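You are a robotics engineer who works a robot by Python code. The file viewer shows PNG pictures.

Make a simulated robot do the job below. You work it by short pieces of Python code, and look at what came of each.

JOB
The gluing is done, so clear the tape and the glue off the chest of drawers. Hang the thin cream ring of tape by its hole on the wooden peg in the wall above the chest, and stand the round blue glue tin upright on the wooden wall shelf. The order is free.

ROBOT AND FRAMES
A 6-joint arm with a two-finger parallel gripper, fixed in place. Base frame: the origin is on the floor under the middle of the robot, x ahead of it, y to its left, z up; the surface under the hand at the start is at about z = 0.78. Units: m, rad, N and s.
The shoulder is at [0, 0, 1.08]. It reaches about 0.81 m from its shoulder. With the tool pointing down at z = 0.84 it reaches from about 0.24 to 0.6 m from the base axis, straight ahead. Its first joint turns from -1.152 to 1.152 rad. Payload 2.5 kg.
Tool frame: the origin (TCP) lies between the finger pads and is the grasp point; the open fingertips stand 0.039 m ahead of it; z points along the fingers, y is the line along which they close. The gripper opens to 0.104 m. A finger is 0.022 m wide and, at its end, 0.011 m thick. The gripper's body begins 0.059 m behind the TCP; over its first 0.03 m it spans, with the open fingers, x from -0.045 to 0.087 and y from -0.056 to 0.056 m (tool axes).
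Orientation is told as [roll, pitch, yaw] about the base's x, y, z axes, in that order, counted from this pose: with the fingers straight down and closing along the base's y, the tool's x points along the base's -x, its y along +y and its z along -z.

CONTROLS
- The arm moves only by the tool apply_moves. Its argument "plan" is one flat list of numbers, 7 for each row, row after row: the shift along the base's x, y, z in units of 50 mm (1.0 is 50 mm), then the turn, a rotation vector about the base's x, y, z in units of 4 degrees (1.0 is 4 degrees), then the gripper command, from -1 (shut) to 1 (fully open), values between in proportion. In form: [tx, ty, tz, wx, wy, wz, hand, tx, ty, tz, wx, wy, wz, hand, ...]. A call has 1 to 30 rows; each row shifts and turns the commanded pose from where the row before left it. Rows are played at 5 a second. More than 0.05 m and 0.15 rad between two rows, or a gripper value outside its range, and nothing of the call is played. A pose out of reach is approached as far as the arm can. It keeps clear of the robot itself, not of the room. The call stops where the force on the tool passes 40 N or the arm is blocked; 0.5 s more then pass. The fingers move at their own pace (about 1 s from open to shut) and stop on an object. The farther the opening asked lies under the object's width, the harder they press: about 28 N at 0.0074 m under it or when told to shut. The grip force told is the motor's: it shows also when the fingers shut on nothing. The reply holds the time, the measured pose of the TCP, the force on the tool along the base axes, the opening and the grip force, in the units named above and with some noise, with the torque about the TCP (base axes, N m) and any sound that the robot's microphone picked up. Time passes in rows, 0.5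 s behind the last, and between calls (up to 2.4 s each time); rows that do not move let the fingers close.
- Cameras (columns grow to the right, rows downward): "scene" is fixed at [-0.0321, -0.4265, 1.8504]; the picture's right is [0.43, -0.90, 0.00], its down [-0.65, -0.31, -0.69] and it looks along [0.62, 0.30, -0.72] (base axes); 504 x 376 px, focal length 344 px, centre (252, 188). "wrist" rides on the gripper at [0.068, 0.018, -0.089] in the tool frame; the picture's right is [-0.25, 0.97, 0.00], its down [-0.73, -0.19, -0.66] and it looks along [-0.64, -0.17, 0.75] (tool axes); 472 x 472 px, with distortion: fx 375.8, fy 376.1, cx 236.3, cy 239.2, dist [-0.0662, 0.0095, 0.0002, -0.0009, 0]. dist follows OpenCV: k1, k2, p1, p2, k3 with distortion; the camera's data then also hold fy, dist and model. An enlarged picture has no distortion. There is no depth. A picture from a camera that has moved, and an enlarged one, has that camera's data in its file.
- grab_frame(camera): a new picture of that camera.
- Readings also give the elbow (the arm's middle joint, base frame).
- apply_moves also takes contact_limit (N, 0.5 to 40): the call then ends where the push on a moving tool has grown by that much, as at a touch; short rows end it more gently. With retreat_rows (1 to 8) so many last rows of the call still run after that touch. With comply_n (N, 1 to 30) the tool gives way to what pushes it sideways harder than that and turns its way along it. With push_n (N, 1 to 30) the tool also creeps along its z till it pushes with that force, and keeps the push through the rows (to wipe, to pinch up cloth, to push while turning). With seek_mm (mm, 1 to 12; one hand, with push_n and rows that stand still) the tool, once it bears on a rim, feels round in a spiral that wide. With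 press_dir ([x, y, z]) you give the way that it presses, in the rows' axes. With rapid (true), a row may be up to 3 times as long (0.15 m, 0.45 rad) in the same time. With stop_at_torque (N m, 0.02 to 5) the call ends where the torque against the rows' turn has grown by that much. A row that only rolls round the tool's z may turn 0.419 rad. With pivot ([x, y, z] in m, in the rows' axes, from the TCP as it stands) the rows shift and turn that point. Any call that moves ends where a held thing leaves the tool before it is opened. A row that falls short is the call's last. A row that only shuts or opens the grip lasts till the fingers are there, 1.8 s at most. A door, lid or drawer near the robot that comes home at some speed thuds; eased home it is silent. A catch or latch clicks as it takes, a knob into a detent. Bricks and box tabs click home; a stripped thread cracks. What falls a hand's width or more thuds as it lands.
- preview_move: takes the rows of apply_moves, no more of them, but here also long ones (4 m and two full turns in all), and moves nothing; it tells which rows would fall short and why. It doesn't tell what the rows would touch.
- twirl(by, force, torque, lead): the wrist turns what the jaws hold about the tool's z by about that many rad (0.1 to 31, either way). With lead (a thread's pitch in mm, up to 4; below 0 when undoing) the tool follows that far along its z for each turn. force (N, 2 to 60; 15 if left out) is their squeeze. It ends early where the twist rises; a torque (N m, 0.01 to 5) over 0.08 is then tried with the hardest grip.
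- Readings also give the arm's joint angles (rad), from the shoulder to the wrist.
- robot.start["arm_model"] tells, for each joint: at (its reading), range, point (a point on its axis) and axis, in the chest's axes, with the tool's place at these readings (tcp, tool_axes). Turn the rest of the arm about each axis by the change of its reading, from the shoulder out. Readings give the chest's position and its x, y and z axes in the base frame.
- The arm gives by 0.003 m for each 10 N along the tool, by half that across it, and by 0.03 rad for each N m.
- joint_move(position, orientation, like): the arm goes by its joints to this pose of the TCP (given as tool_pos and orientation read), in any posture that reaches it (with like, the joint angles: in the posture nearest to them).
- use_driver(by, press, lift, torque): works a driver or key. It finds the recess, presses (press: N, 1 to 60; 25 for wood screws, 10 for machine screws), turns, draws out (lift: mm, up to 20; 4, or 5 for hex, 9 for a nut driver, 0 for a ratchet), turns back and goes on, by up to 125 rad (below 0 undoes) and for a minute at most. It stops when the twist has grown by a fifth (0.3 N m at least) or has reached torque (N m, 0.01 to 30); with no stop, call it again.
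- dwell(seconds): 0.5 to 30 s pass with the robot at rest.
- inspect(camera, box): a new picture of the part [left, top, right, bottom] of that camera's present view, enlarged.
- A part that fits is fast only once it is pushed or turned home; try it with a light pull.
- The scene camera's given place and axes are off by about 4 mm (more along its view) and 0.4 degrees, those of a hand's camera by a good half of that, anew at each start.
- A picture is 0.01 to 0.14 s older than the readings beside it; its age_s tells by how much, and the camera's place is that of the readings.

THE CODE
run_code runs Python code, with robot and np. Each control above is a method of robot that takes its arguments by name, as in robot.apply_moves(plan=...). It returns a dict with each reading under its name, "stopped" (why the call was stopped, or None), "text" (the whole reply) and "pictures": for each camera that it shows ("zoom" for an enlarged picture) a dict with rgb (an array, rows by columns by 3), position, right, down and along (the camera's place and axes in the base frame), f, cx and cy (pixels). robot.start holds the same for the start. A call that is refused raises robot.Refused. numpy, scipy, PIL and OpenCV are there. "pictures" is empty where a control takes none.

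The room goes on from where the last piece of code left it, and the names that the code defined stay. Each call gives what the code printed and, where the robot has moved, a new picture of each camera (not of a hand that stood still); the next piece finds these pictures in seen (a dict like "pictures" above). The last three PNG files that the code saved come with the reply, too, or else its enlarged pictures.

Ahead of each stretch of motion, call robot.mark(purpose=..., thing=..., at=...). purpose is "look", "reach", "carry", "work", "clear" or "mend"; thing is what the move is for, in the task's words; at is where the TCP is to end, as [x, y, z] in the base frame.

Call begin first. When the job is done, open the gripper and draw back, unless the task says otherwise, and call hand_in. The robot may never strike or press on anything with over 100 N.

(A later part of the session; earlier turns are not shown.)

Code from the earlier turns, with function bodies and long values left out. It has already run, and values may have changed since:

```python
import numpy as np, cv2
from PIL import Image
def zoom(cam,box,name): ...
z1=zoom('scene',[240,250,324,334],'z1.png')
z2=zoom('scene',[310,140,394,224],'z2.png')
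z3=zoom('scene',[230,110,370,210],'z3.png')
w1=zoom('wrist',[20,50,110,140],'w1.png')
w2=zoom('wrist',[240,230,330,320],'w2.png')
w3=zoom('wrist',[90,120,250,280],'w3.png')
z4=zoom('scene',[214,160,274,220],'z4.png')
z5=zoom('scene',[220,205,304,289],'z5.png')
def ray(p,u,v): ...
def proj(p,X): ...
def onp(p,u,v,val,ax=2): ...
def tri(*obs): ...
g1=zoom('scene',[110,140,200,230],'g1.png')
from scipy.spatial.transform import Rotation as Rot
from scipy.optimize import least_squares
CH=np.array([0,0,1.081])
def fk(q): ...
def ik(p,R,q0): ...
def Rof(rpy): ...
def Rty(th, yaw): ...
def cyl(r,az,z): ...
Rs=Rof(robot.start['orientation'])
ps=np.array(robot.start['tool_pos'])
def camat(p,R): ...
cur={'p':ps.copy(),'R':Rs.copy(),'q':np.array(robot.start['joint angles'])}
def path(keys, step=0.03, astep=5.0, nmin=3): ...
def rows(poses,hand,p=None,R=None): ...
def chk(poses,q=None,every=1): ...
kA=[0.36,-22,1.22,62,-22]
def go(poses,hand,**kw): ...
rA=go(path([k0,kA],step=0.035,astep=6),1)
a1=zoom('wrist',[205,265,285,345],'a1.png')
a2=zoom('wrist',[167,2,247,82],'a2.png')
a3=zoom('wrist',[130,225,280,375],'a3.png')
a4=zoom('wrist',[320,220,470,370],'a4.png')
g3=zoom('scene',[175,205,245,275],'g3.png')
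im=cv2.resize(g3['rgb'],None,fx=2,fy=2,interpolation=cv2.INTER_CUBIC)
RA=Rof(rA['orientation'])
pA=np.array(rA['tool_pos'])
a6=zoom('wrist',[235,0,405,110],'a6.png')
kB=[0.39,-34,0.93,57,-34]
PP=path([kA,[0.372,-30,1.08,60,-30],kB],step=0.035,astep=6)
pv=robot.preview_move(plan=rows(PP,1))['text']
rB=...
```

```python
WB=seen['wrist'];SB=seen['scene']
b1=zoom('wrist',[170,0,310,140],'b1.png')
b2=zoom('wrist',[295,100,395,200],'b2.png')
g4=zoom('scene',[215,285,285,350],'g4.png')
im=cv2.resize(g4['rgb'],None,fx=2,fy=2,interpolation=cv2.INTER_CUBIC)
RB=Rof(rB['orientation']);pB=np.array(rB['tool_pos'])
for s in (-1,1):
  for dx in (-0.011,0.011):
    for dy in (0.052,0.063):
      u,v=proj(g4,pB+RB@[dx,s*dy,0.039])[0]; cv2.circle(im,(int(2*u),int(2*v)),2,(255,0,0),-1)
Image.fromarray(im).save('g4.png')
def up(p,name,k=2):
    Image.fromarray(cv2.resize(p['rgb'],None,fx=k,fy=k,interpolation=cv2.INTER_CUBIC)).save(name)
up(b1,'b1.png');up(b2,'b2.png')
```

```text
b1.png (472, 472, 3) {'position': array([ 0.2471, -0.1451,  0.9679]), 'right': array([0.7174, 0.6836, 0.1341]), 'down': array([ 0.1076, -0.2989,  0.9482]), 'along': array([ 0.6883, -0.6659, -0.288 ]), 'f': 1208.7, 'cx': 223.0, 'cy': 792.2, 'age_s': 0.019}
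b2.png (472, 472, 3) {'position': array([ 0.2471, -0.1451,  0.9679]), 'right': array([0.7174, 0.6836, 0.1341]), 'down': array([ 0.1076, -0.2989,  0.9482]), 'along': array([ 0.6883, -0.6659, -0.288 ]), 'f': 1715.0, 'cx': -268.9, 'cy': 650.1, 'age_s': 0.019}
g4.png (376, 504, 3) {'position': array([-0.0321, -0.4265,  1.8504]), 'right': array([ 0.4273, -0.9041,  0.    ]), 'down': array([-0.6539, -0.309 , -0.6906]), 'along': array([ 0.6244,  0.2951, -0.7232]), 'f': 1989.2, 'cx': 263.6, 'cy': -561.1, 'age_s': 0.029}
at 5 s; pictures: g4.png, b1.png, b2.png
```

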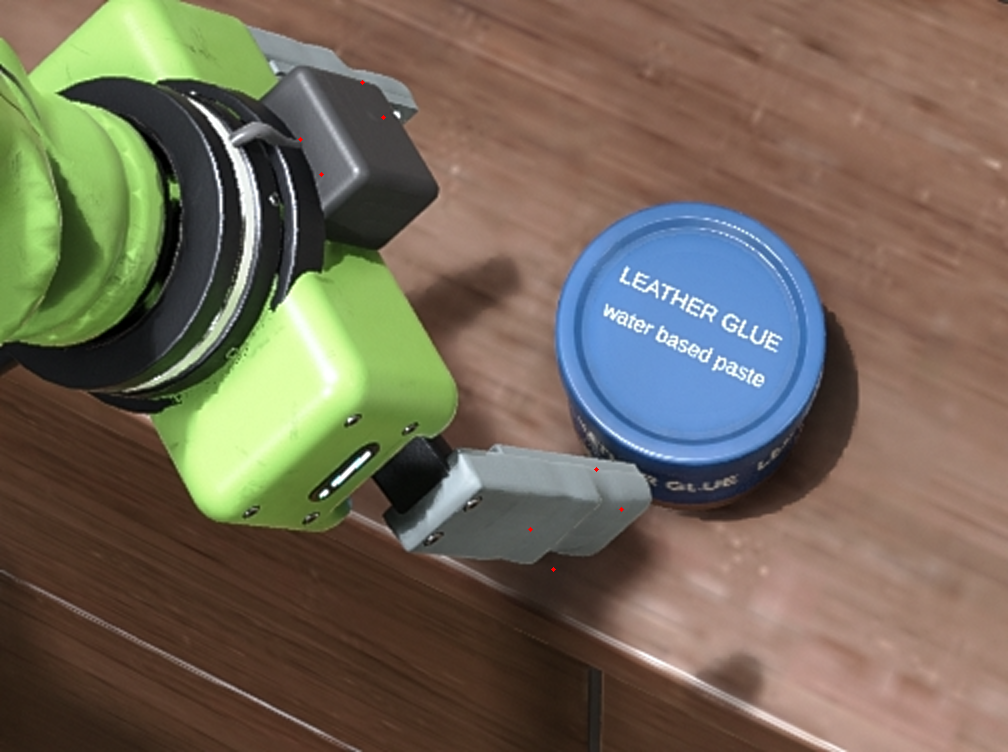

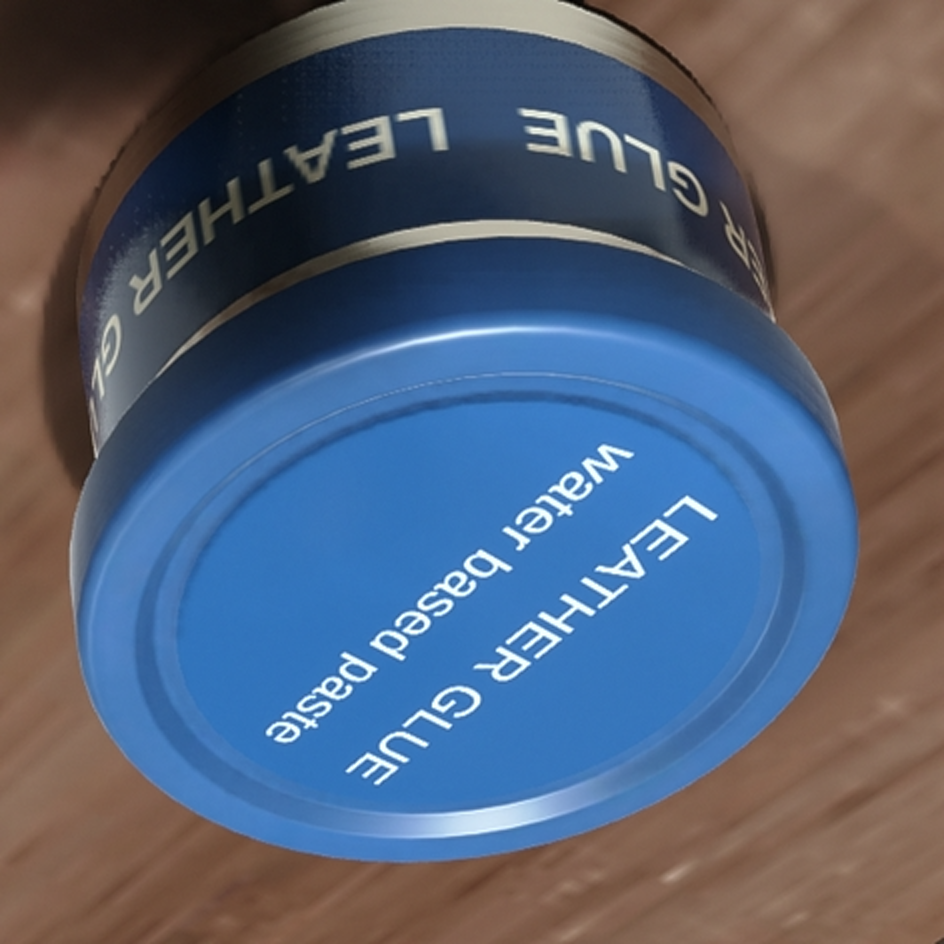

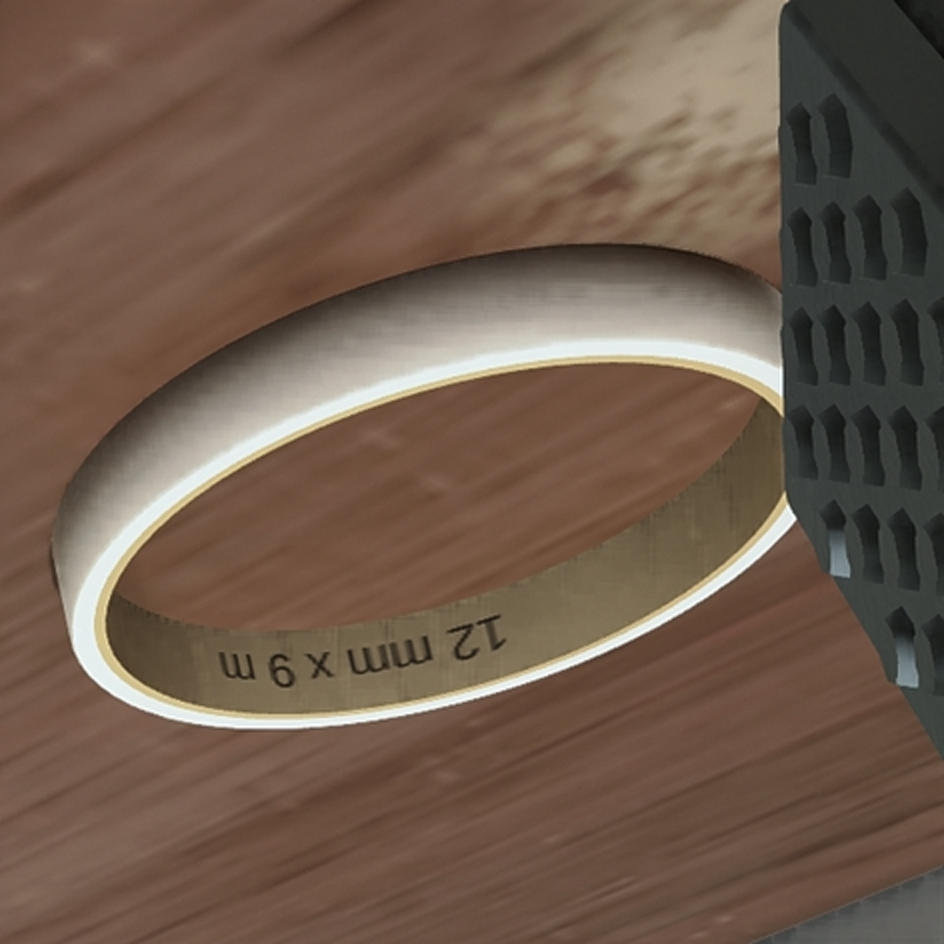

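```python
b3=zoom('wrist',[330,50,440,160],'b3.png')
def whitepts(p,thr=225,n=60,box=None):
    im=p['rgb'].astype(int);m=(im.min(2)>thr)
    nl,lab,st,_=cv2.connectedComponentsWithStats(m.astype(np.uint8));i=1+np.argmax(st[1:,4]);m=lab==i
    v,u=np.nonzero(m);P=np.c_[u,v].astype(float);c=(P.min(0)+P.max(0))/2
    a=np.arctan2(*(P-c).T[::-1]);out=[]
    for t in np.linspace(-np.pi,np.pi,n,endpoint=False)+.03:
        s=np.abs(a-t)<0.015
        if s.sum()>2: out.append(P[s].mean(0)+.5)
    return np.array(out)
ra2=whitepts(a2);rb2=whitepts(b2,215)
rb2=rb2[rb2[:,0]<380]
print(len(ra2),len(rb2))
def isscene(p): return abs(p['position'][2]-1.8504)<1e-3
def corr(p,x):
    M=np.array([p['right'],p['down'],p['along']]).T
    e=x[:6] if isscene(p) else x[6:12]
    M2=M@Rot.from_rotvec(e[3:]).as_matrix()
    q=dict(p);q['position']=np.array(p['position'])+M@e[:3];q['right'],q['down'],q['along']=M2.T
    return q
OBS={
'L':[(b1,692/2,496/2),(g4,620/2,282/2),(w1,297,228)],
'Et':[(b1,377/2,787/2),(g4,783/2,338/2),(w1,162,279)],
'w':[(b1,633/2,455/2),(g4,604/2,305/2),(w1,280,198)],
'boltR':[(z5,232,265),(w3,232,123)],'boltL':[(z5,120,218),(w3,394,84)],
'sbl':[(z4,195,203),(w2,333,140)],'sbr':[(z4,314,244),(w2,104,181)],'str':[(z4,316,148),(w2,114,355)],'stl':[(z4,191,108),(w2,367,312)],
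'pegtip':[(z2,251,233),(a1,164,134)],'pegbase':[(z2,274,175),(a1,289,167)],
'shtop':[(z2,132,218),(a1,150,428)],'shbot':[(z2,128,241),(a1,139,318)],
'cab':[(z2,381,235),(a3,106,440)],'cabback':[(z2,427,84),(a3,304,432)],
'r1':[(a2,285,347),(b2,505/2,617/2)],'rm':[(a2,160,337),(b2,219/2,653/2)],
}
KN=[(g1,303/2,506/2,ps+Rs@[0.0105,0.052,0.039]),(g1,350/2,465/2,ps+Rs@[-0.0105,0.052,0.039]),
 (g1,654/2,618/2,ps+Rs@[0,-0.061,0.039]),(g3,755/2,553/2,pA+RA@[0,-0.061,0.039]),(g4,624/2,528/2,pB+RB@[0,-0.061,0.039])]
CIRC=[(a2,ra2),(b2,rb2)]
def BA(verbose=True):
    names=list(OBS);X0=np.array([tri(*OBS[n])[0] for n in names])
    views=sorted({tuple(np.round(o[0]['position'],3)) for n in names for o in OBS[n] if not isscene(o[0])}|{tuple(np.round(c[0]['position'],3)) for c in CIRC if not isscene(c[0])})
    nv=len(views)
    def cam(p,x):
        if isscene(p): return corr(p,x)
        i=views.index(tuple(np.round(p['position'],3)));y=x[:12].copy();y[6:]+=x[16+6*i:22+6*i];return corr(p,y)
    def f(x):
        r=[x[:3]/[.004,.004,.007],x[3:6]/.006,x[6:9]/[.0025,.0025,.004],x[9:12]/.004,(x[16:16+6*nv].reshape(-1,6)/[.0007,.0007,.0007,.0015,.0015,.0015]).ravel()]
        X=x[16+6*nv:].reshape(-1,3)
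        for n,XX in zip(names,X):
            for p,u,v in OBS[n]: r.append((proj(cam(p,x),XX)[0]-[u,v])/1.8)
        for p,u,v,XX in KN: r.append((proj(cam(p,x),XX)[0]-[u,v])/4.)
        for p,P in CIRC:
            c=cam(p,x);Q=np.array([onp(c,u,v,x[14]) for u,v in P[::3]]);r.append((np.linalg.norm(Q[:,:2]-x[12:14],axis=1)-x[15])/.0006)
        r.append((proj(cam(z1,x),x[12:15])[0]-[321,106])/1.8)
        return np.concatenate(r)
    s=least_squares(f,np.r_[np.zeros(12),.592,-.307,.775,.042,np.zeros(6*nv),X0.ravel()],x_scale=.01,loss='soft_l1',f_scale=2)
    sd=np.sqrt(np.diag(np.linalg.inv(s.jac.T@s.jac)));x=s.x
    print('rms',np.sqrt(np.mean(s.fun**2)),np.abs(s.fun).max());print('scene',x[:3],np.degrees(x[3:6]),'wrist',x[6:9],np.degrees(x[9:12]));print('ring',x[12:16],sd[12:16])
    X=dict(zip(names,x[16+6*nv:].reshape(-1,3)))
    for n,e in zip(names,sd[16+6*nv:].reshape(-1,3)): print(n,X[n],e)
    return x,X
xc,X=BA()
```

```text
b3.png (472, 472, 3) {'position': array([ 0.2471, -0.1451,  0.9679]), 'right': array([0.7174, 0.6836, 0.1341]), 'down': array([ 0.1076, -0.2989,  0.9482]), 'along': array([ 0.6883, -0.6659, -0.288 ]), 'f': 1512.2, 'cx': -380.1, 'cy': 791.3, 'age_s': 0.019}
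60 55
rms 0.4456551793805968 2.4837286884041356
scene [-0.0026 -0.0004 -0.0073] [ 0.1196 -0.4211  0.0565] wrist [-0.0004 -0.0002 -0.0038] [ 0.1735 -0.1167 -0.0771]
ring [ 0.5774 -0.2989  0.7921  0.0405] [0.0022 0.0017 0.0024 0.0002]
L [ 0.395  -0.2409  0.8189] [0.0016 0.0014 0.0023]
Et [ 0.3982 -0.2868  0.8199] [0.0016 0.0016 0.0022]
w [ 0.3858 -0.24    0.8202] [0.0016 0.0014 0.0023]
boltR [ 0.552  -0.159   0.7913] [0.0026 0.0018 0.0041]
boltL [ 0.5525 -0.0584  0.7906] [0.0028 0.0017 0.0047]
sbl [0.7649 0.0383 0.8689] [0.0043 0.0021 0.005 ]
sbr [ 0.7638 -0.0448  0.8699] [0.0038 0.0019 0.0043]
str [ 0.7657 -0.0453  0.9503] [0.0036 0.0019 0.0037]
stl [0.7673 0.0386 0.9483] [0.0041 0.0021 0.0043]
pegtip [ 0.7064 -0.3887  1.1213] [0.0028 0.002  0.0023]
pegbase [ 0.7672 -0.3886  1.1216] [0.0032 0.0021 0.0024]
shtop [ 0.5985 -0.3278  1.2111] [0.0023 0.0016 0.0021]
shbot [ 0.5997 -0.3284  1.1898] [0.0023 0.0016 0.0021]
cab [ 0.6267 -0.4613  1.2251] [0.0026 0.0019 0.0022]
cabback [ 0.772  -0.4614  1.2232] [0.0033 0.0022 0.0023]
r1 [ 0.6139 -0.3101  0.7844] [0.0026 0.0019 0.0026]
rm [ 0.5885 -0.3346  0.7844] [0.0025 0.002  0.0026]
at 5 s; pictures: b3.png
```

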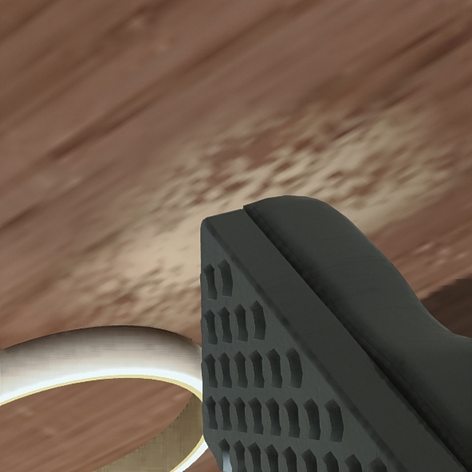

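```python
def circfit(Q):
    s=least_squares(lambda x:np.linalg.norm(Q[:,:2]-x[:2],axis=1)-x[2],np.r_[Q[:,:2].mean(0),.035]);return s.x,np.abs(s.fun).max()
c=corr(b1,xc)
print('lid top',circfit(np.array([onp(c,u/2,v/2,0.819) for u,v in [(78,620),(130,750),(250,835),(400,862),(600,830),(760,735),(850,580),(500,322),(300,365)]])))
print('groove',circfit(np.array([onp(c,u/2,v/2,0.820) for u,v in [(132,630),(520,374),(805,560),(400,836),(300,425),(700,410)]])))
for z in (0.78,0.783):print('bottom',z,circfit(np.array([onp(c,u/2,v/2,z) for u,v in [(100,200),(150,122),(240,47),(340,2),(600,10),(680,66),(730,135)]])))
c=corr(g4,xc)
print('scene',circfit(np.array([onp(c,u/2,v/2,0.819) for u,v in [(557,325),(690,203),(825,330),(690,460),(600,235),(790,245)]])))
print('edge',onp(c,440/2,558/2,.78),onp(c,790/2,735/2,.78))
c=corr(z3,xc)
print('balm',circfit(np.array([onp(c,u,v,1.211+.028) for u,v in [(120,137),(176,102),(232,137),(176,172)]])))
print('balm',circfit(np.array([onp(corr(a4,xc),u,v,1.211) for u,v in [(113,305),(160,283),(230,267),(300,260),(355,266)]])))
print('cab bottom',onp(corr(a3,xc),97,34,-0.461,1),onp(corr(a3,xc),271,93,-0.461,1))
print('burnisher tip',tri((corr(z5,xc),367,205),(corr(a6,xc),38,224)), 'root',tri((corr(z5,xc),283,174),(corr(a6,xc),158,153),(corr(w3,xc),208,267)))
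# reach for shelf
for th in (20,24,27,30):
  for tx in (0.665,0.68):
    T=np.array([tx,-0.272,1.211+0.022+0.015]);az=np.degrees(np.arctan2(T[1],T[0]));R=Rty(th,az)
    W=T-R[:,2]*(0.2085+0.015);print(th,tx,round(np.linalg.norm(W-CH),4))
```

```text
lid top (array([ 0.391 , -0.2648,  0.0363]), np.float64(0.0007778923079194561))
groove (array([ 0.3902, -0.2645,  0.0313]), np.float64(0.00021039762783359867))
bottom 0.78 (array([ 0.3908, -0.2644,  0.0328]), np.float64(0.0002583116979782696))
bottom 0.783 (array([ 0.3885, -0.2625,  0.0322]), np.float64(0.00025420565191876937))
scene (array([ 0.3907, -0.2633,  0.0356]), np.float64(0.00040590402325114266))
edge [ 0.3205 -0.2221  0.78  ] [ 0.319 -0.324  0.78 ]
balm (array([ 0.6765, -0.1647,  0.0434]), np.float64(0.00037064285767193783))
balm (array([ 0.6747, -0.1623,  0.0413]), np.float64(0.0026786080808419988))
cab bottom [ 0.6304 -0.461   1.0325] [ 0.772  -0.461   1.0312]
burnisher tip (array([ 0.6007, -0.2487,  0.8654]), [0.0013, 0.0013]) root (array([ 0.5979, -0.1801,  0.869 ]), [0.0006, 0.0004, 0.0009])
20 0.665 0.5637
20 0.68 0.5763
24 0.665 0.5753
24 0.68 0.5878
27 0.665 0.5846
27 0.68 0.597
30 0.665 0.5943
30 0.68 0.6067
at 5 s; pictures: none, as the robot has not moved
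```

```python
def key(p,th,yaw): return [np.hypot(p[0],p[1]),np.degrees(np.arctan2(p[1],p[0])),p[2],th,yaw]
TIN=np.array([0.3905,-0.2645,0.8066]);YAW=-22.8
RD=Rty(26,YAW);pD=TIN-0.015*RD[:,2];hd=np.array([np.cos(np.radians(YAW)),np.sin(np.radians(YAW)),0])
kD=key(pD,26,YAW);kC=key(pD-0.04*hd+[0,0,0.035],32,YAW-0.7)
PP=path([kB,kC,kD],step=0.022,astep=4.5)
chk(PP)
for p,R in PP:
    print('cam corner',p+R@[0.077,0.04,-0.077],'tin in tool',R.T@(TIN-p))
pv=robot.preview_move(plan=rows(PP,1))['text'];print(pv)
def totool(p,pp,RR):
    c=corr(p,xc);q=dict(c);q['position']=RR.T@(c['position']-pp)
    for k in('right','down','along'):q[k]=RR.T@c[k]
    return q
t1,t3,t4=totool(g1,ps,Rs),totool(g3,pA,RA),totool(g4,pB,RB)
print(tri((t1,624/2,384/2),(t3,610/2,447/2),(t4,474/2,503/2)),tri((t1,597/2,415/2),(t3,568/2,496/2),(t4,433/2,539/2)))
print(tri((t1,590/2,264/2),(t3,537/2,338/2),(t4,410/2,429/2)),tri((t1,452/2,312/2),(t3,366/2,430/2),(t4,251/2,512/2)))
```

```text
0 [ 0.3225 -0.2194  0.9259] [ 0.61  0.51  0.    2.41  0.07 -0.44  0.13] 0.0
1 [ 0.3217 -0.222   0.9178] [ 0.63  0.56  0.    2.44  0.06 -0.6   0.18] 0.0
2 [ 0.3222 -0.2259  0.9053] [ 0.67  0.64  0.    2.47  0.06 -0.83  0.22] 0.0
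3 [ 0.3244 -0.2298  0.8927] [ 0.7   0.73  0.    2.48  0.07 -1.03  0.26] 0.0
4 [ 0.3281 -0.2337  0.8798] [ 0.73  0.83  0.    2.47  0.08 -1.21  0.28] 0.0
5 [ 0.3329 -0.2377  0.8669] [ 0.75  0.92  0.    2.44  0.1  -1.35  0.31] 0.0
6 [ 0.3386 -0.2419  0.8538] [ 0.76  1.    0.    2.41  0.12 -1.48  0.33] 0.0
7 [ 0.3463 -0.2467  0.8405] [ 0.77  1.08  0.    2.35  0.14 -1.57  0.36] 0.0
8 [ 0.3605 -0.2528  0.8269] [ 0.76  1.15  0.    2.28  0.16 -1.61  0.38] 0.0
9 [ 0.3721 -0.2572  0.8178] [ 0.75  1.19  0.    2.22  0.17 -1.62  0.39] 0.0
10 [ 0.3781 -0.2593  0.8132] [ 0.74  1.21  0.    2.19  0.17 -1.62  0.4 ] 0.0
cam corner [ 0.2547 -0.1274  0.9455] tin in tool [ 0.0008 -0.0006  0.1445]
cam corner [ 0.2505 -0.1315  0.9314] tin in tool [ 0.0043 -0.0002  0.1374]
cam corner [ 0.2469 -0.1378  0.9104] tin in tool [ 0.0084 -0.0002  0.1258]
cam corner [ 0.2461 -0.1442  0.8899] tin in tool [ 0.0109 -0.0005  0.1134]
cam corner [ 0.2478 -0.1505  0.8699] tin in tool [ 0.0117 -0.0006  0.1003]
cam corner [ 0.2516 -0.1566  0.8505] tin in tool [ 0.0109 -0.0005  0.0869]
cam corner [ 0.2571 -0.1624  0.8315] tin in tool [0.0085 0.0002 0.0732]
cam corner [ 0.2652 -0.1683  0.8131] tin in tool [0.0051 0.0011 0.0583]
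cam corner [ 0.2802 -0.1754  0.7952] tin in tool [0.0028 0.0009 0.038 ]
cam corner [ 0.2923 -0.1802  0.7835] tin in tool [0.0011 0.0004 0.0227]
cam corner [ 0.2987 -0.1825  0.7777] tin in tool [0.    0.    0.015]
every row is in reach
(array([-0.0066, -0.0646, -0.0476]), [0.0012, 0.0003, 0.0009]) (array([ 0.0056, -0.0648, -0.048 ]), [0.0014, 0.0003, 0.0011])
(array([-0.0154, -0.0548, -0.0785]), [0.0013, 0.0002, 0.0012]) (array([ 0.0201, -0.046 , -0.089 ]), [0.0019, 0.0031, 0.0025])
at 5 s; pictures: scene, wrist
```

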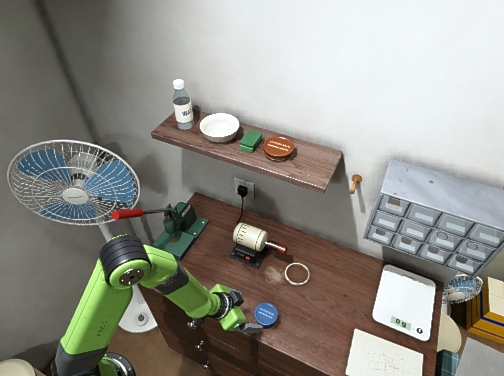

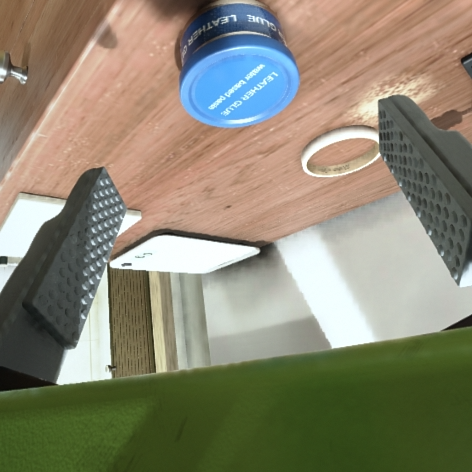

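```python
robot.mark(purpose='reach',thing='round blue glue tin',at=[float(v) for v in pD])
rD=go(PP,1)
c1=zoom('scene',[225,285,295,350],'c1.png')
w=corr(robot.grab_frame(camera='wrist')['pictures']['wrist'],xc)
def circ3(c,r,n=48,R=np.eye(3)):
    t=np.linspace(0,2*np.pi,n,endpoint=False);return np.array(c)+np.c_[r*np.cos(t),r*np.sin(t),0*t]@R.T
def overlay(p,sets,name,k=2):
    im=cv2.resize(p['rgb'],None,fx=k,fy=k,interpolation=cv2.INTER_CUBIC)
    for S in sets:
        for u,v in proj(p,S):
            if abs(u)<2000 and abs(v)<2000: cv2.circle(im,(int(k*u),int(k*v)),2,(255,0,0),-1)
    Image.fromarray(im).save(name)
overlay(w,[circ3([.3905,-.2645,.78],.033),circ3([.3905,-.2645,.819],.036)],'ov.png')
```

```text
t: 7.3
tool_pos: [0.3768, -0.2606, 0.8129]
orientation: [0.004, -1.12, -0.397]
ft_force: [1.4, 0.2, -0.5]
moment: [0.01, -0.01, -0.03]
opening: 0.1041
finger_force: 0.0
joint angles: [0.74, 1.208, 0.0, 2.19, 0.171, -1.627, 0.4]
elbow: [0.2342, -0.2173, 1.169]
joints allow a turn about the tool's z of: [2.618, -3.316]
chest position: [-0.0002, -0.0009, 1.081]
chest axes: [[1.0, 0.0, 0.0], [0.0, 1.0, 0.0], [0.0, 0.0, 1.0]]
err [-0.0013 -0.0013 -0.0003] [ 0.0261 -0.1967  0.2597]
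c1.png (376, 504, 3) {'position': array([-0.0321, -0.4265,  1.8504]), 'right': array([ 0.4273, -0.9041,  0.    ]), 'down': array([-0.6539, -0.309 , -0.6906]), 'along': array([ 0.6244,  0.2951, -0.7232]), 'f': 1989.2, 'cx': 205.7, 'cy': -561.1, 'age_s': 0.032}
at 7 s; pictures: scene, wrist, c1.png, ov.png
```

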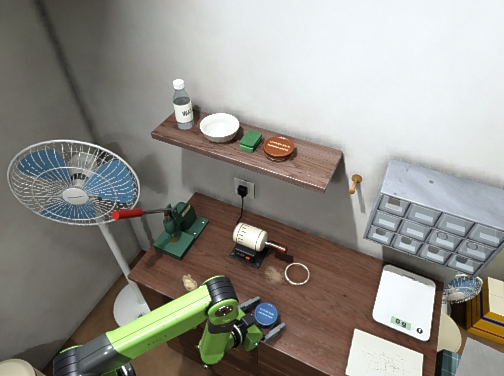

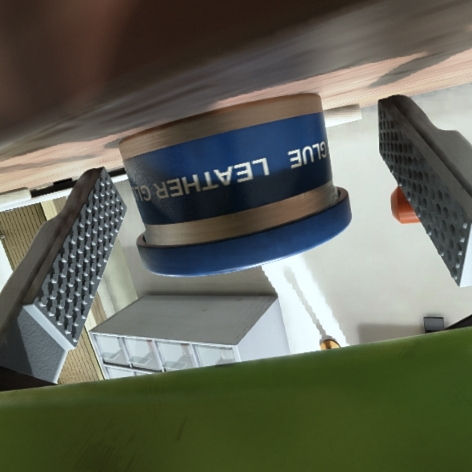

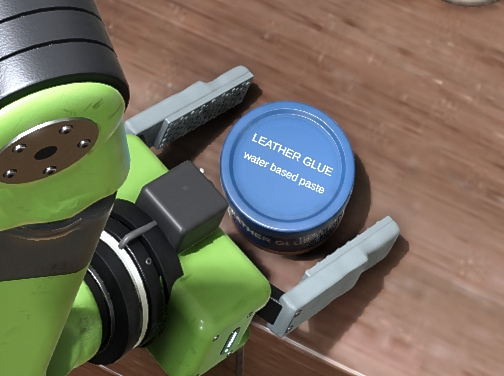

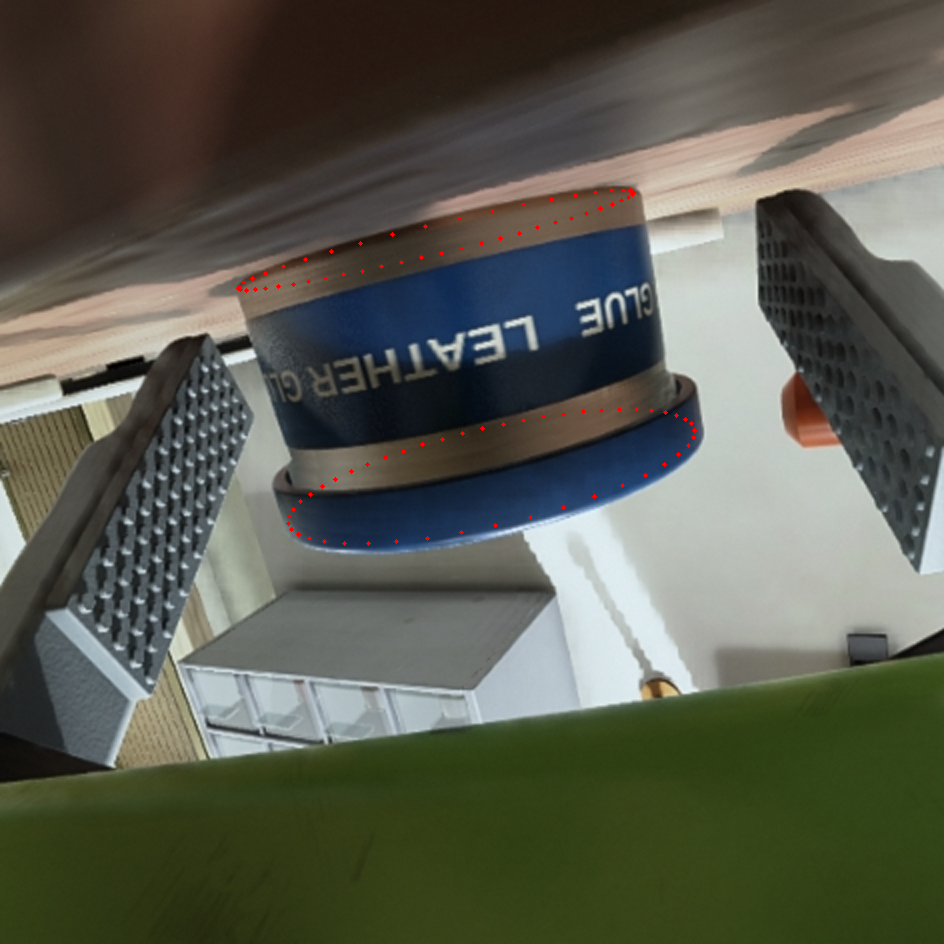

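```python
WD=seen['wrist']
d1=zoom('wrist',[200,270,350,380],'d1.png')
def H(w): return 2*w/0.104-1
robot.mark(purpose='reach',thing='round blue glue tin',at=[float(v) for v in pD])
rG=go([(pD,RD)],H(0.060))
if 0.062<rG['opening']<0.078:
    WG=robot.grab_frame(camera='wrist')['pictures']['wrist']
    robot.mark(purpose='carry',thing='round blue glue tin',at=[0.656,-0.273,1.244])
    rL=go([(pD+[0,0,0.003],RD),(pD+[0,0,0.008],RD)],H(0.060))
    up(WG,'wg.png',1)
```

```text
d1.png (472, 472, 3) {'position': array([ 0.282 , -0.1984,  0.7901]), 'right': array([0.4753, 0.8497, 0.2285]), 'down': array([-0.324 , -0.0724,  0.9433]), 'along': array([ 0.818 , -0.5223,  0.2409]), 'f': 1165.8, 'cx': 113.4, 'cy': -33.6, 'age_s': 0.022}
t: 8.3
tool_pos: [0.3766, -0.2596, 0.8122]
orientation: [0.003, -1.118, -0.399]
ft_force: [0.3, -0.9, 0.7]
mean force: [0.05, -0.2, 0.11]
moment: [-0.01, -0.01, -0.03]
opening: 0.0744
finger_force: 27.4
joint angles: [0.74, 1.208, 0.0, 2.187, 0.168, -1.621, 0.4]
elbow: [0.2322, -0.2154, 1.172]
joints allow a turn about the tool's z of: [2.618, -3.316]
chest position: [-0.0002, -0.0009, 1.081]
chest axes: [[1.0, 0.0, 0.0], [0.0, 1.0, 0.0], [0.0, 0.0, 1.0]]
err [-0.0015 -0.0003 -0.001 ] [ 0.0474 -0.0814  0.0935]
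t: 9.0
tool_pos: [0.3775, -0.2578, 0.8211]
orientation: [0.0, -1.118, -0.397]
ft_force: [-1.1, 1.0, -0.8]
moment: [0.02, 0.01, -0.01]
opening: 0.0744
finger_force: 27.2
joint angles: [0.74, 1.182, 0.0, 2.204, 0.162, -1.609, 0.396]
elbow: [0.2334, -0.2099, 1.1799]
joints allow a turn about the tool's z of: [2.618, -3.316]
chest position: [-0.0002, -0.0009, 1.081]
chest axes: [[1.0, 0.0, 0.0], [0.0, 1.0, 0.0], [0.0, 0.0, 1.0]]
err [-0.0006  0.0015 -0.0001] [-0.0219 -0.0523  0.0536]
at 9 s; pictures: scene, wrist, d1.png, wg.png
```

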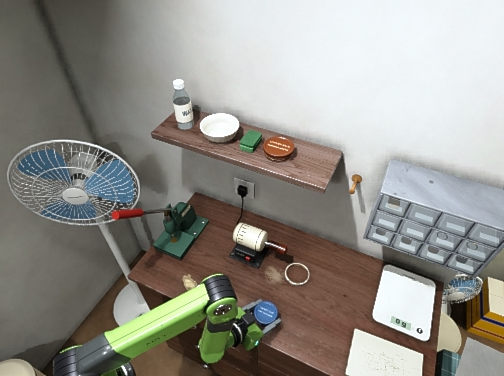

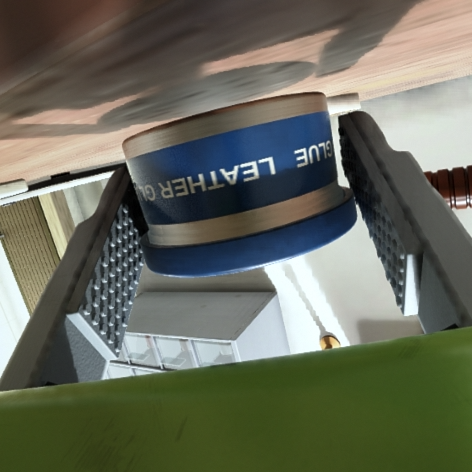

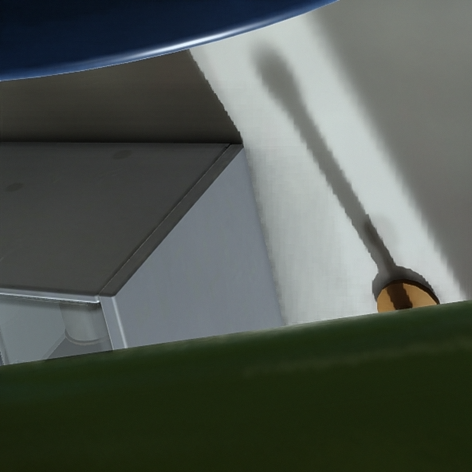

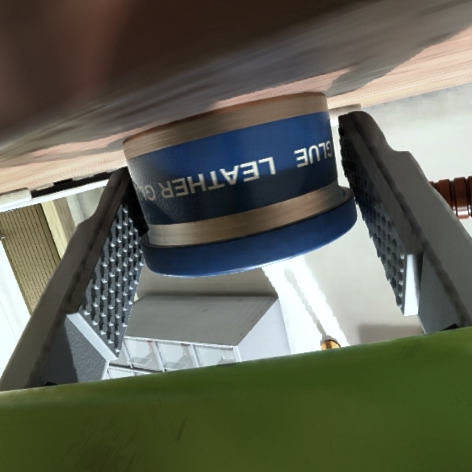

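```python
kL=key(cur['p'],26,YAW)
kE=[0.585,YAW,1.278,26,YAW]
PP=path([kL,[0.47,-29,0.93,26,YAW],[0.495,YAW,1.09,26,YAW],[0.535,YAW,1.23,26,YAW],kE],step=0.036)
chk(PP)
pv=robot.preview_move(plan=rows(PP,H(.06)))['text'];print(pv)
robot.mark(purpose='carry',thing='round blue glue tin',at=[0.651,-0.274,1.244])
if 'every row' in pv: rE=go(PP,H(.06))
```

```text
0 [ 0.3811 -0.2563  0.8308] [ 0.72  1.15  0.    2.22  0.17 -1.59  0.4 ] 0.0
1 [ 0.3872 -0.2504  0.85  ] [ 0.69  1.08  0.    2.25  0.18 -1.55  0.4 ] 0.0
2 [ 0.3961 -0.2418  0.8789] [ 0.65  0.98  0.    2.3   0.19 -1.48  0.39] 0.0
3 [ 0.4047 -0.2337  0.908 ] [ 0.61  0.88  0.    2.32  0.19 -1.39  0.38] 0.0
4 [ 0.4132 -0.2259  0.9372] [ 0.57  0.77  0.    2.34  0.19 -1.28  0.36] 0.0
5 [ 0.4222 -0.2171  0.9666] [ 0.52  0.67  0.    2.34  0.18 -1.16  0.34] 0.0
6 [ 0.4315 -0.2076  0.996 ] [ 0.48  0.57  0.    2.33  0.18 -1.03  0.3 ] 0.0
7 [ 0.4405 -0.199   1.0256] [ 0.44  0.48  0.    2.31  0.18 -0.89  0.26] 0.0
8 [ 0.4486 -0.1931  1.0553] [ 0.41  0.4   0.    2.27  0.17 -0.75  0.2 ] 0.0
9 [ 0.4554 -0.1915  1.0851] [ 0.4   0.33  0.    2.22  0.15 -0.6   0.15] 0.0
10 [ 0.4611 -0.1938  1.1158] [ 0.4   0.27  0.    2.15  0.12 -0.46  0.12] 0.0
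11 [ 0.4675 -0.1965  1.1476] [ 0.4   0.22  0.    2.07  0.08 -0.31  0.08] 0.0
12 [ 0.4751 -0.1997  1.1792] [ 0.4   0.19  0.    1.98  0.04 -0.17  0.04] 0.0
13 [ 0.4843 -0.2036  1.2089] [ 0.4   0.18  0.    1.87  0.01 -0.03  0.  ] 0.0
14 [ 0.4959 -0.2085  1.235 ] [ 0.4   0.19  0.    1.76 -0.02  0.09 -0.02] 0.0
15 [ 0.515  -0.2165  1.2578] [ 0.4   0.24  0.    1.61 -0.05  0.21 -0.05] 0.0
16 [ 0.5309 -0.2232  1.2715] [ 0.4   0.28  0.    1.49 -0.07  0.29 -0.07] 0.0
17 [ 0.5393 -0.2267  1.278 ] [ 0.4   0.31  0.    1.43 -0.08  0.33 -0.08] 0.0
every row is in reach
t: 10.4
tool_pos: [0.4144, -0.2209, 0.9457]
orientation: [0.003, -1.112, -0.4]
ft_force: [0.8, 1.0, 0.1]
moment: [0.0, 0.01, 0.01]
opening: 0.0594
finger_force: 0.1
joint angles: [0.553, 0.738, 0.0, 2.349, 0.185, -1.25, 0.358]
elbow: [0.2058, -0.1276, 1.3017]
joints allow a turn about the tool's z of: [2.618, -3.316]
chest position: [-0.0002, -0.0009, 1.081]
chest axes: [[1.0, 0.0, 0.0], [0.0, 1.0, 0.0], [0.0, 0.0, 1.0]]
stopped in row 6: the held thing left the tool; the commanded pose is now the measured one
err [-0.1249  0.0058 -0.3323] [0.1813 0.2351 0.036 ]
at 10 s; pictures: scene, wrist
```

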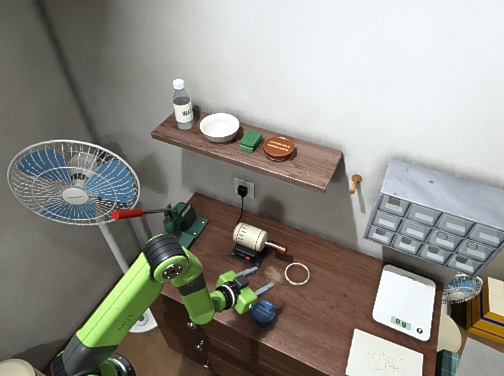

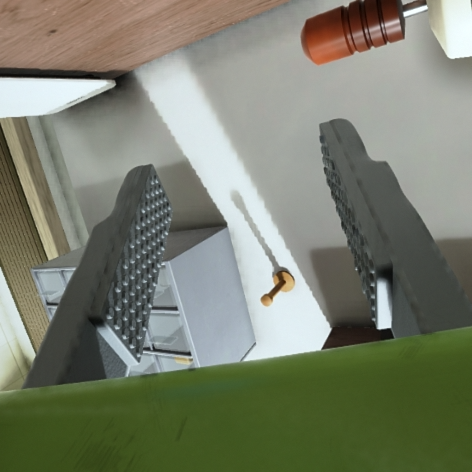

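```python
WE=seen['wrist']
e1=zoom('scene',[228,278,298,343],'e1.png')
up(e1,'e1.png')
e2=zoom('wrist',[240,250,320,330],'e2.png')
e3=zoom('wrist',[150,215,350,365],'e3.png')
```

```text
e1.png (376, 504, 3) {'position': array([-0.0321, -0.4265,  1.8504]), 'right': array([ 0.4273, -0.9041,  0.    ]), 'down': array([-0.6539, -0.309 , -0.6906]), 'along': array([ 0.6244,  0.2951, -0.7232]), 'f': 1989.2, 'cx': 188.4, 'cy': -520.6, 'age_s': 0.033}
e2.png (472, 472, 3) {'position': array([ 0.3192, -0.163 ,  0.9239]), 'right': array([0.477 , 0.8488, 0.2277]), 'down': array([-0.3215, -0.0726,  0.9441]), 'along': array([ 0.818 , -0.5236,  0.2382]), 'f': 2199.3, 'cx': -21.6, 'cy': -63.0, 'age_s': 0.022}
e3.png (472, 472, 3) {'position': array([ 0.3192, -0.163 ,  0.9239]), 'right': array([0.477 , 0.8488, 0.2277]), 'down': array([-0.3215, -0.0726,  0.9441]), 'along': array([ 0.818 , -0.5236,  0.2382]), 'f': 876.0, 'cx': 203.1, 'cy': 115.7, 'age_s': 0.022}
at 10 s; pictures: e1.png, e2.png, e3.png
```

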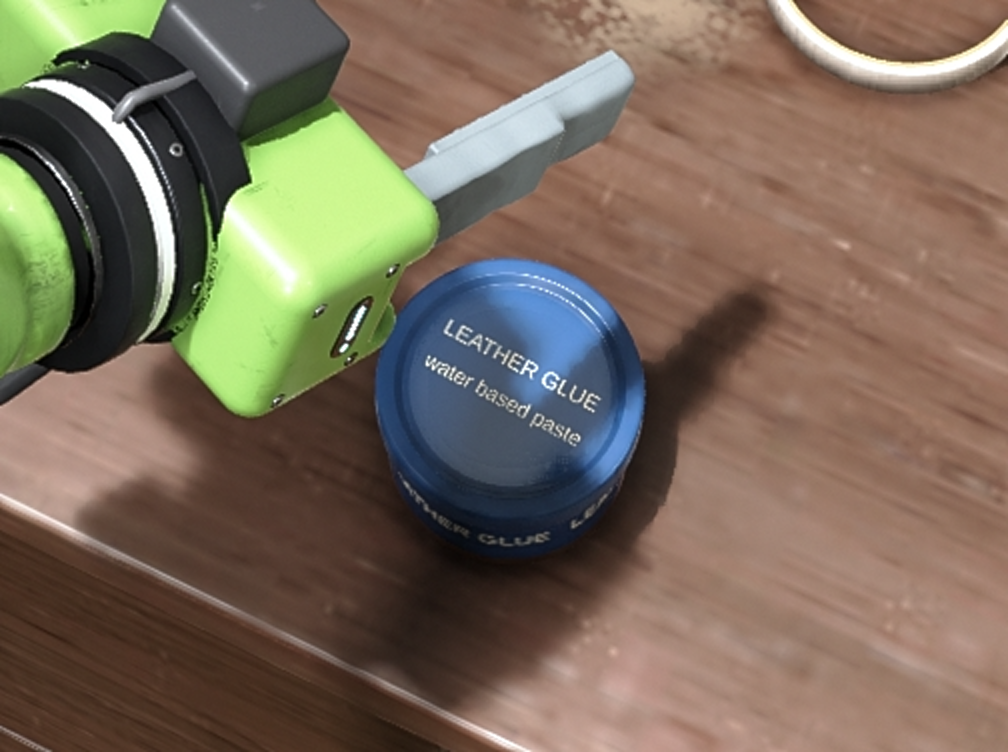

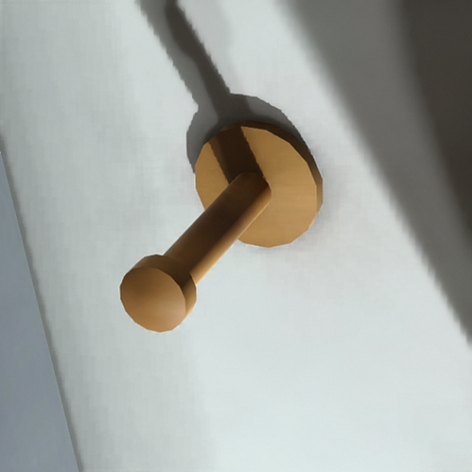

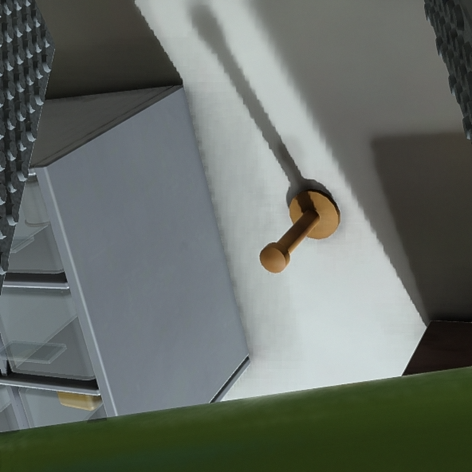

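```python
OBS['pegtip'].append((e2,153,299));OBS['pegbase'].append((e2,256,186))
OBS['cabbf']=[(a3,97,34),(e3,45,167),(d1,114,297)]
OBS['cabbb']=[(a3,271,93),(e3,183,87),(d1,244,146)]
OBS['cabback'].append((e3,249,356))
xc,X=BA()
def tp(p,L): return np.array([onp(corr(p,xc),u/2,v/2,0.8195) for u,v in L])
old=circfit(tp(g4,[(557,325),(690,203),(825,330),(690,460),(600,235),(790,245)]))[0]
new=circfit(tp(e1,[(376,383),(510,258),(645,385),(510,516),(420,288),(610,300)]))[0]
print(old,new,new-old)
a=tp(g4,[(620,282),(783,338),(604,305),(764,380)]);b=tp(e1,[(444,333),(602,399),(426,355),(581,439)]);print(b-a,(b-a).mean(0))
```

```text
rms 0.45002431185136943 2.5792094534347934
scene [-0.0028 -0.0001 -0.0069] [ 0.1238 -0.4     0.0926] wrist [-0.0004 -0.0002 -0.0037] [ 0.1803 -0.1449 -0.0318]
ring [ 0.5771 -0.299   0.7922  0.0405] [0.0021 0.0017 0.0023 0.0002]
L [ 0.3948 -0.2408  0.819 ] [0.0015 0.0014 0.002 ]
Et [ 0.398  -0.2867  0.82  ] [0.0014 0.0015 0.002 ]
w [ 0.3857 -0.2399  0.8203] [0.0014 0.0014 0.002 ]
boltR [ 0.5518 -0.1591  0.7915] [0.0024 0.0018 0.0039]
boltL [ 0.5524 -0.0586  0.7908] [0.0026 0.0017 0.0045]
sbl [0.7648 0.0379 0.869 ] [0.0039 0.002  0.0047]
sbr [ 0.7636 -0.0451  0.87  ] [0.0034 0.0019 0.004 ]
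str [ 0.7655 -0.0457  0.9504] [0.0032 0.0019 0.0035]
stl [0.7672 0.0382 0.9484] [0.0037 0.002  0.004 ]
pegtip [ 0.7064 -0.3892  1.1211] [0.0017 0.0017 0.0019]
pegbase [ 0.7674 -0.3894  1.1213] [0.0019 0.0018 0.002 ]
shtop [ 0.598  -0.328   1.2111] [0.0019 0.0016 0.0019]
shbot [ 0.5993 -0.3286  1.1898] [0.0019 0.0016 0.0019]
cab [ 0.6261 -0.4614  1.225 ] [0.0022 0.0018 0.002 ]
cabback [ 0.7693 -0.4609  1.2244] [0.0023 0.002  0.0022]
r1 [ 0.6136 -0.3102  0.7845] [0.0025 0.0019 0.0025]
rm [ 0.5882 -0.3347  0.7845] [0.0024 0.002  0.0025]
cabbf [ 0.6291 -0.4602  1.0324] [0.0017 0.0019 0.0019]
cabbb [ 0.768  -0.4597  1.0321] [0.0023 0.0022 0.002 ]
[ 0.3904 -0.2633  0.0356] [ 0.3934 -0.2531  0.036 ] [0.003  0.0103 0.0004]
[[0.0047 0.0098 0.    ]
 [0.0016 0.0095 0.    ]
 [0.0046 0.0103 0.    ]
 [0.0018 0.0102 0.    ]] [0.0032 0.01   0.    ]
at 10 s; pictures: none, as the robot has not moved
```

```python
TIN=np.array([0.3935,-0.2540,0.8108])
pD=TIN-0.011*RD[:,2]
kD=key(pD,26,YAW);kC=key(pD-0.008*hd+[0,0,0.055],26,YAW)
kN=key(cur['p'],26.3,-22.9)
PP=path([kN,kC,kD],step=0.018)
for p,R in PP: print('cam corner',p+R@[0.077,0.04,-0.077],'tin in tool',R.T@(TIN-p))
robot.mark(purpose='mend',thing='round blue glue tin',at=[float(v) for v in pD])
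rD=go(PP,1)
c1=zoom('scene',[225,285,295,350],'c1.png')
w=corr(robot.grab_frame(camera='wrist')['pictures']['wrist'],xc)
overlay(w,[circ3([*TIN[:2],.78],.0335),circ3([*TIN[:2],.819],.037)],'ov.png')
```

```text
cam corner [ 0.3305 -0.1469  0.9061] tin in tool [ 0.1183 -0.0342  0.0545]
cam corner [ 0.3223 -0.1525  0.8964] tin in tool [ 0.1075 -0.0259  0.055 ]
cam corner [ 0.3119 -0.1598  0.8814] tin in tool [ 0.0912 -0.0151  0.0545]
cam corner [ 0.304  -0.1655  0.8659] tin in tool [ 0.0752 -0.0069  0.0522]
cam corner [ 0.2991 -0.1691  0.8499] tin in tool [ 0.0596 -0.0016  0.0479]
cam corner [ 0.2976 -0.1703  0.8335] tin in tool [0.0444 0.     0.0416]
cam corner [ 0.2985 -0.1708  0.8164] tin in tool [0.0295 0.0001 0.0332]
cam corner [ 0.3009 -0.1719  0.7986] tin in tool [0.0147 0.0002 0.023 ]
cam corner [ 0.3034 -0.1729  0.7864] tin in tool [0.0049 0.0001 0.0152]
cam corner [ 0.305  -0.1734  0.7802] tin in tool [0.    0.    0.011]
t: 12.9
tool_pos: [0.3834, -0.2509, 0.816]
orientation: [0.0, -1.116, -0.398]
ft_force: [-0.5, -0.9, 0.0]
moment: [0.03, -0.02, 0.01]
opening: 0.1036
finger_force: 0.0
joint angles: [0.702, 1.194, 0.0, 2.199, 0.206, -1.623, 0.408]
elbow: [0.2405, -0.2042, 1.1749]
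joints allow a turn about the tool's z of: [2.443, -3.316]
chest position: [-0.0002, -0.0009, 1.081]
chest axes: [[1.0, 0.0, 0.0], [0.0, 1.0, 0.0], [0.0, 0.0, 1.0]]
err [-0.001  -0.0007  0.0004] [ 0.0224  0.0534 -0.0037]
c1.png (376, 504, 3) {'position': array([-0.0321, -0.4265,  1.8504]), 'right': array([ 0.4273, -0.9041,  0.    ]), 'down': array([-0.6539, -0.309 , -0.6906]), 'along': array([ 0.6244,  0.2951, -0.7232]), 'f': 1989.2, 'cx': 205.7, 'cy': -561.1, 'age_s': 0.039}
at 13 s; pictures: scene, wrist, c1.png, ov.png
```

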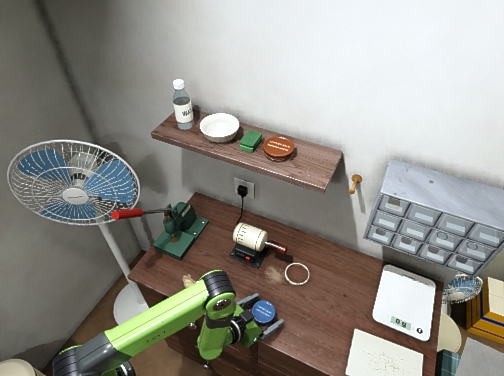

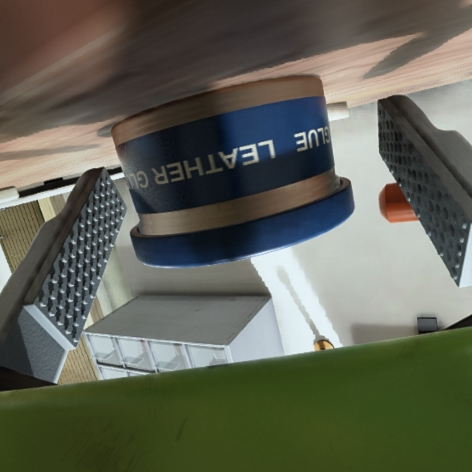

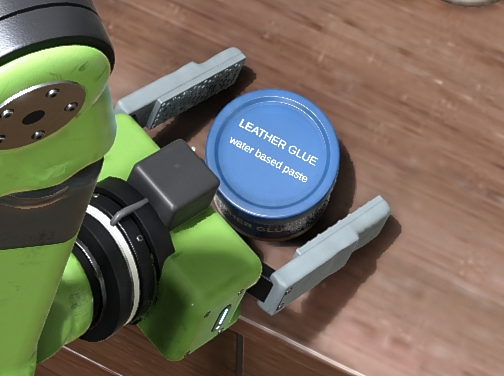

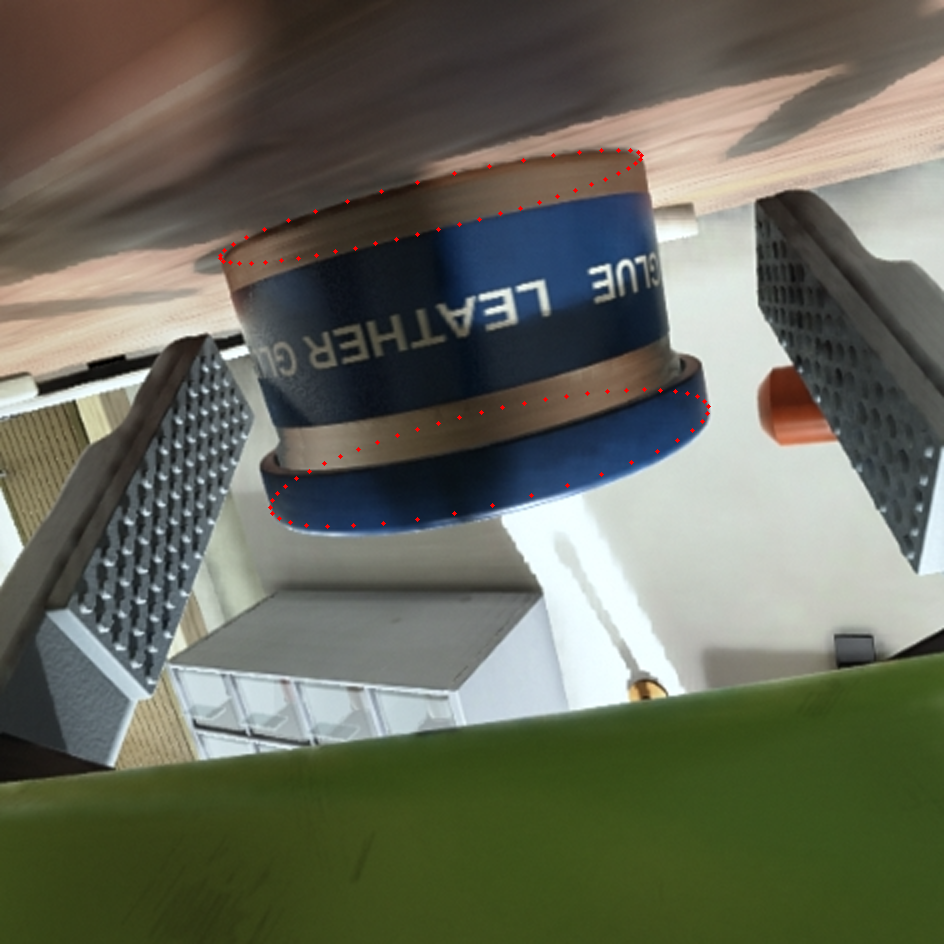

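```python
robot.mark(purpose='mend',thing='round blue glue tin',at=[float(v) for v in pD])
rG=go([(pD,RD)],-1)
if 0.062<rG['opening']<0.078:
    WG=robot.grab_frame(camera='wrist')['pictures']['wrist']
    robot.mark(purpose='carry',thing='round blue glue tin',at=[0.655,-0.275,1.246])
    kL=key(pD+[0.008,0.007,0.04],26,YAW)
    rL=go(path([kD,kL],step=0.014),-1)
    WL=robot.grab_frame(camera='wrist')['pictures']['wrist']
    def creep(A,B,box=(140,125,330,200)):
        a=cv2.cvtColor(A['rgb'],cv2.COLOR_RGB2GRAY);b=cv2.cvtColor(B['rgb'],cv2.COLOR_RGB2GRAY)
        m=cv2.matchTemplate(b,a[box[1]:box[3],box[0]:box[2]],cv2.TM_CCOEFF_NORMED);_,s,_,l=cv2.minMaxLoc(m);return s,l[0]-box[0],l[1]-box[1]
    print(creep(WG,WL))
```

```text
t: 14.1
tool_pos: [0.3834, -0.251, 0.8157]
orientation: [0.002, -1.116, -0.4]
ft_force: [0.7, 0.8, 0.2]
mean force: [0.14, -0.17, 0.07]
moment: [0.02, -0.01, 0.01]
opening: 0.074
finger_force: 27.4
joint angles: [0.702, 1.196, 0.0, 2.199, 0.204, -1.623, 0.408]
elbow: [0.2405, -0.2042, 1.1749]
joints allow a turn about the tool's z of: [2.443, -3.316]
chest position: [-0.0002, -0.0009, 1.081]
chest axes: [[1.0, 0.0, 0.0], [0.0, 1.0, 0.0], [0.0, 0.0, 1.0]]
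err [-0.001  -0.0008  0.0001] [ 0.0688  0.0338 -0.0153]
t: 15.3
tool_pos: [0.3935, -0.2431, 0.8551]
orientation: [0.001, -1.116, -0.398]
ft_force: [-0.1, 0.0, -1.1]
moment: [0.02, 0.02, -0.01]
opening: 0.074
finger_force: 28.0
joint angles: [0.658, 1.056, 0.0, 2.265, 0.204, -1.534, 0.401]
elbow: [0.2387, -0.1829, 1.2191]
joints allow a turn about the tool's z of: [2.618, -3.316]
chest position: [-0.0002, -0.0009, 1.081]
chest axes: [[1.0, 0.0, 0.0], [0.0, 1.0, 0.0], [0.0, 0.0, 1.0]]
err [ 0.0011  0.0001 -0.0005] [0.0456 0.0436 0.0478]
(0.9319555759429932, 0, 0)
at 15 s; pictures: scene, wrist
```

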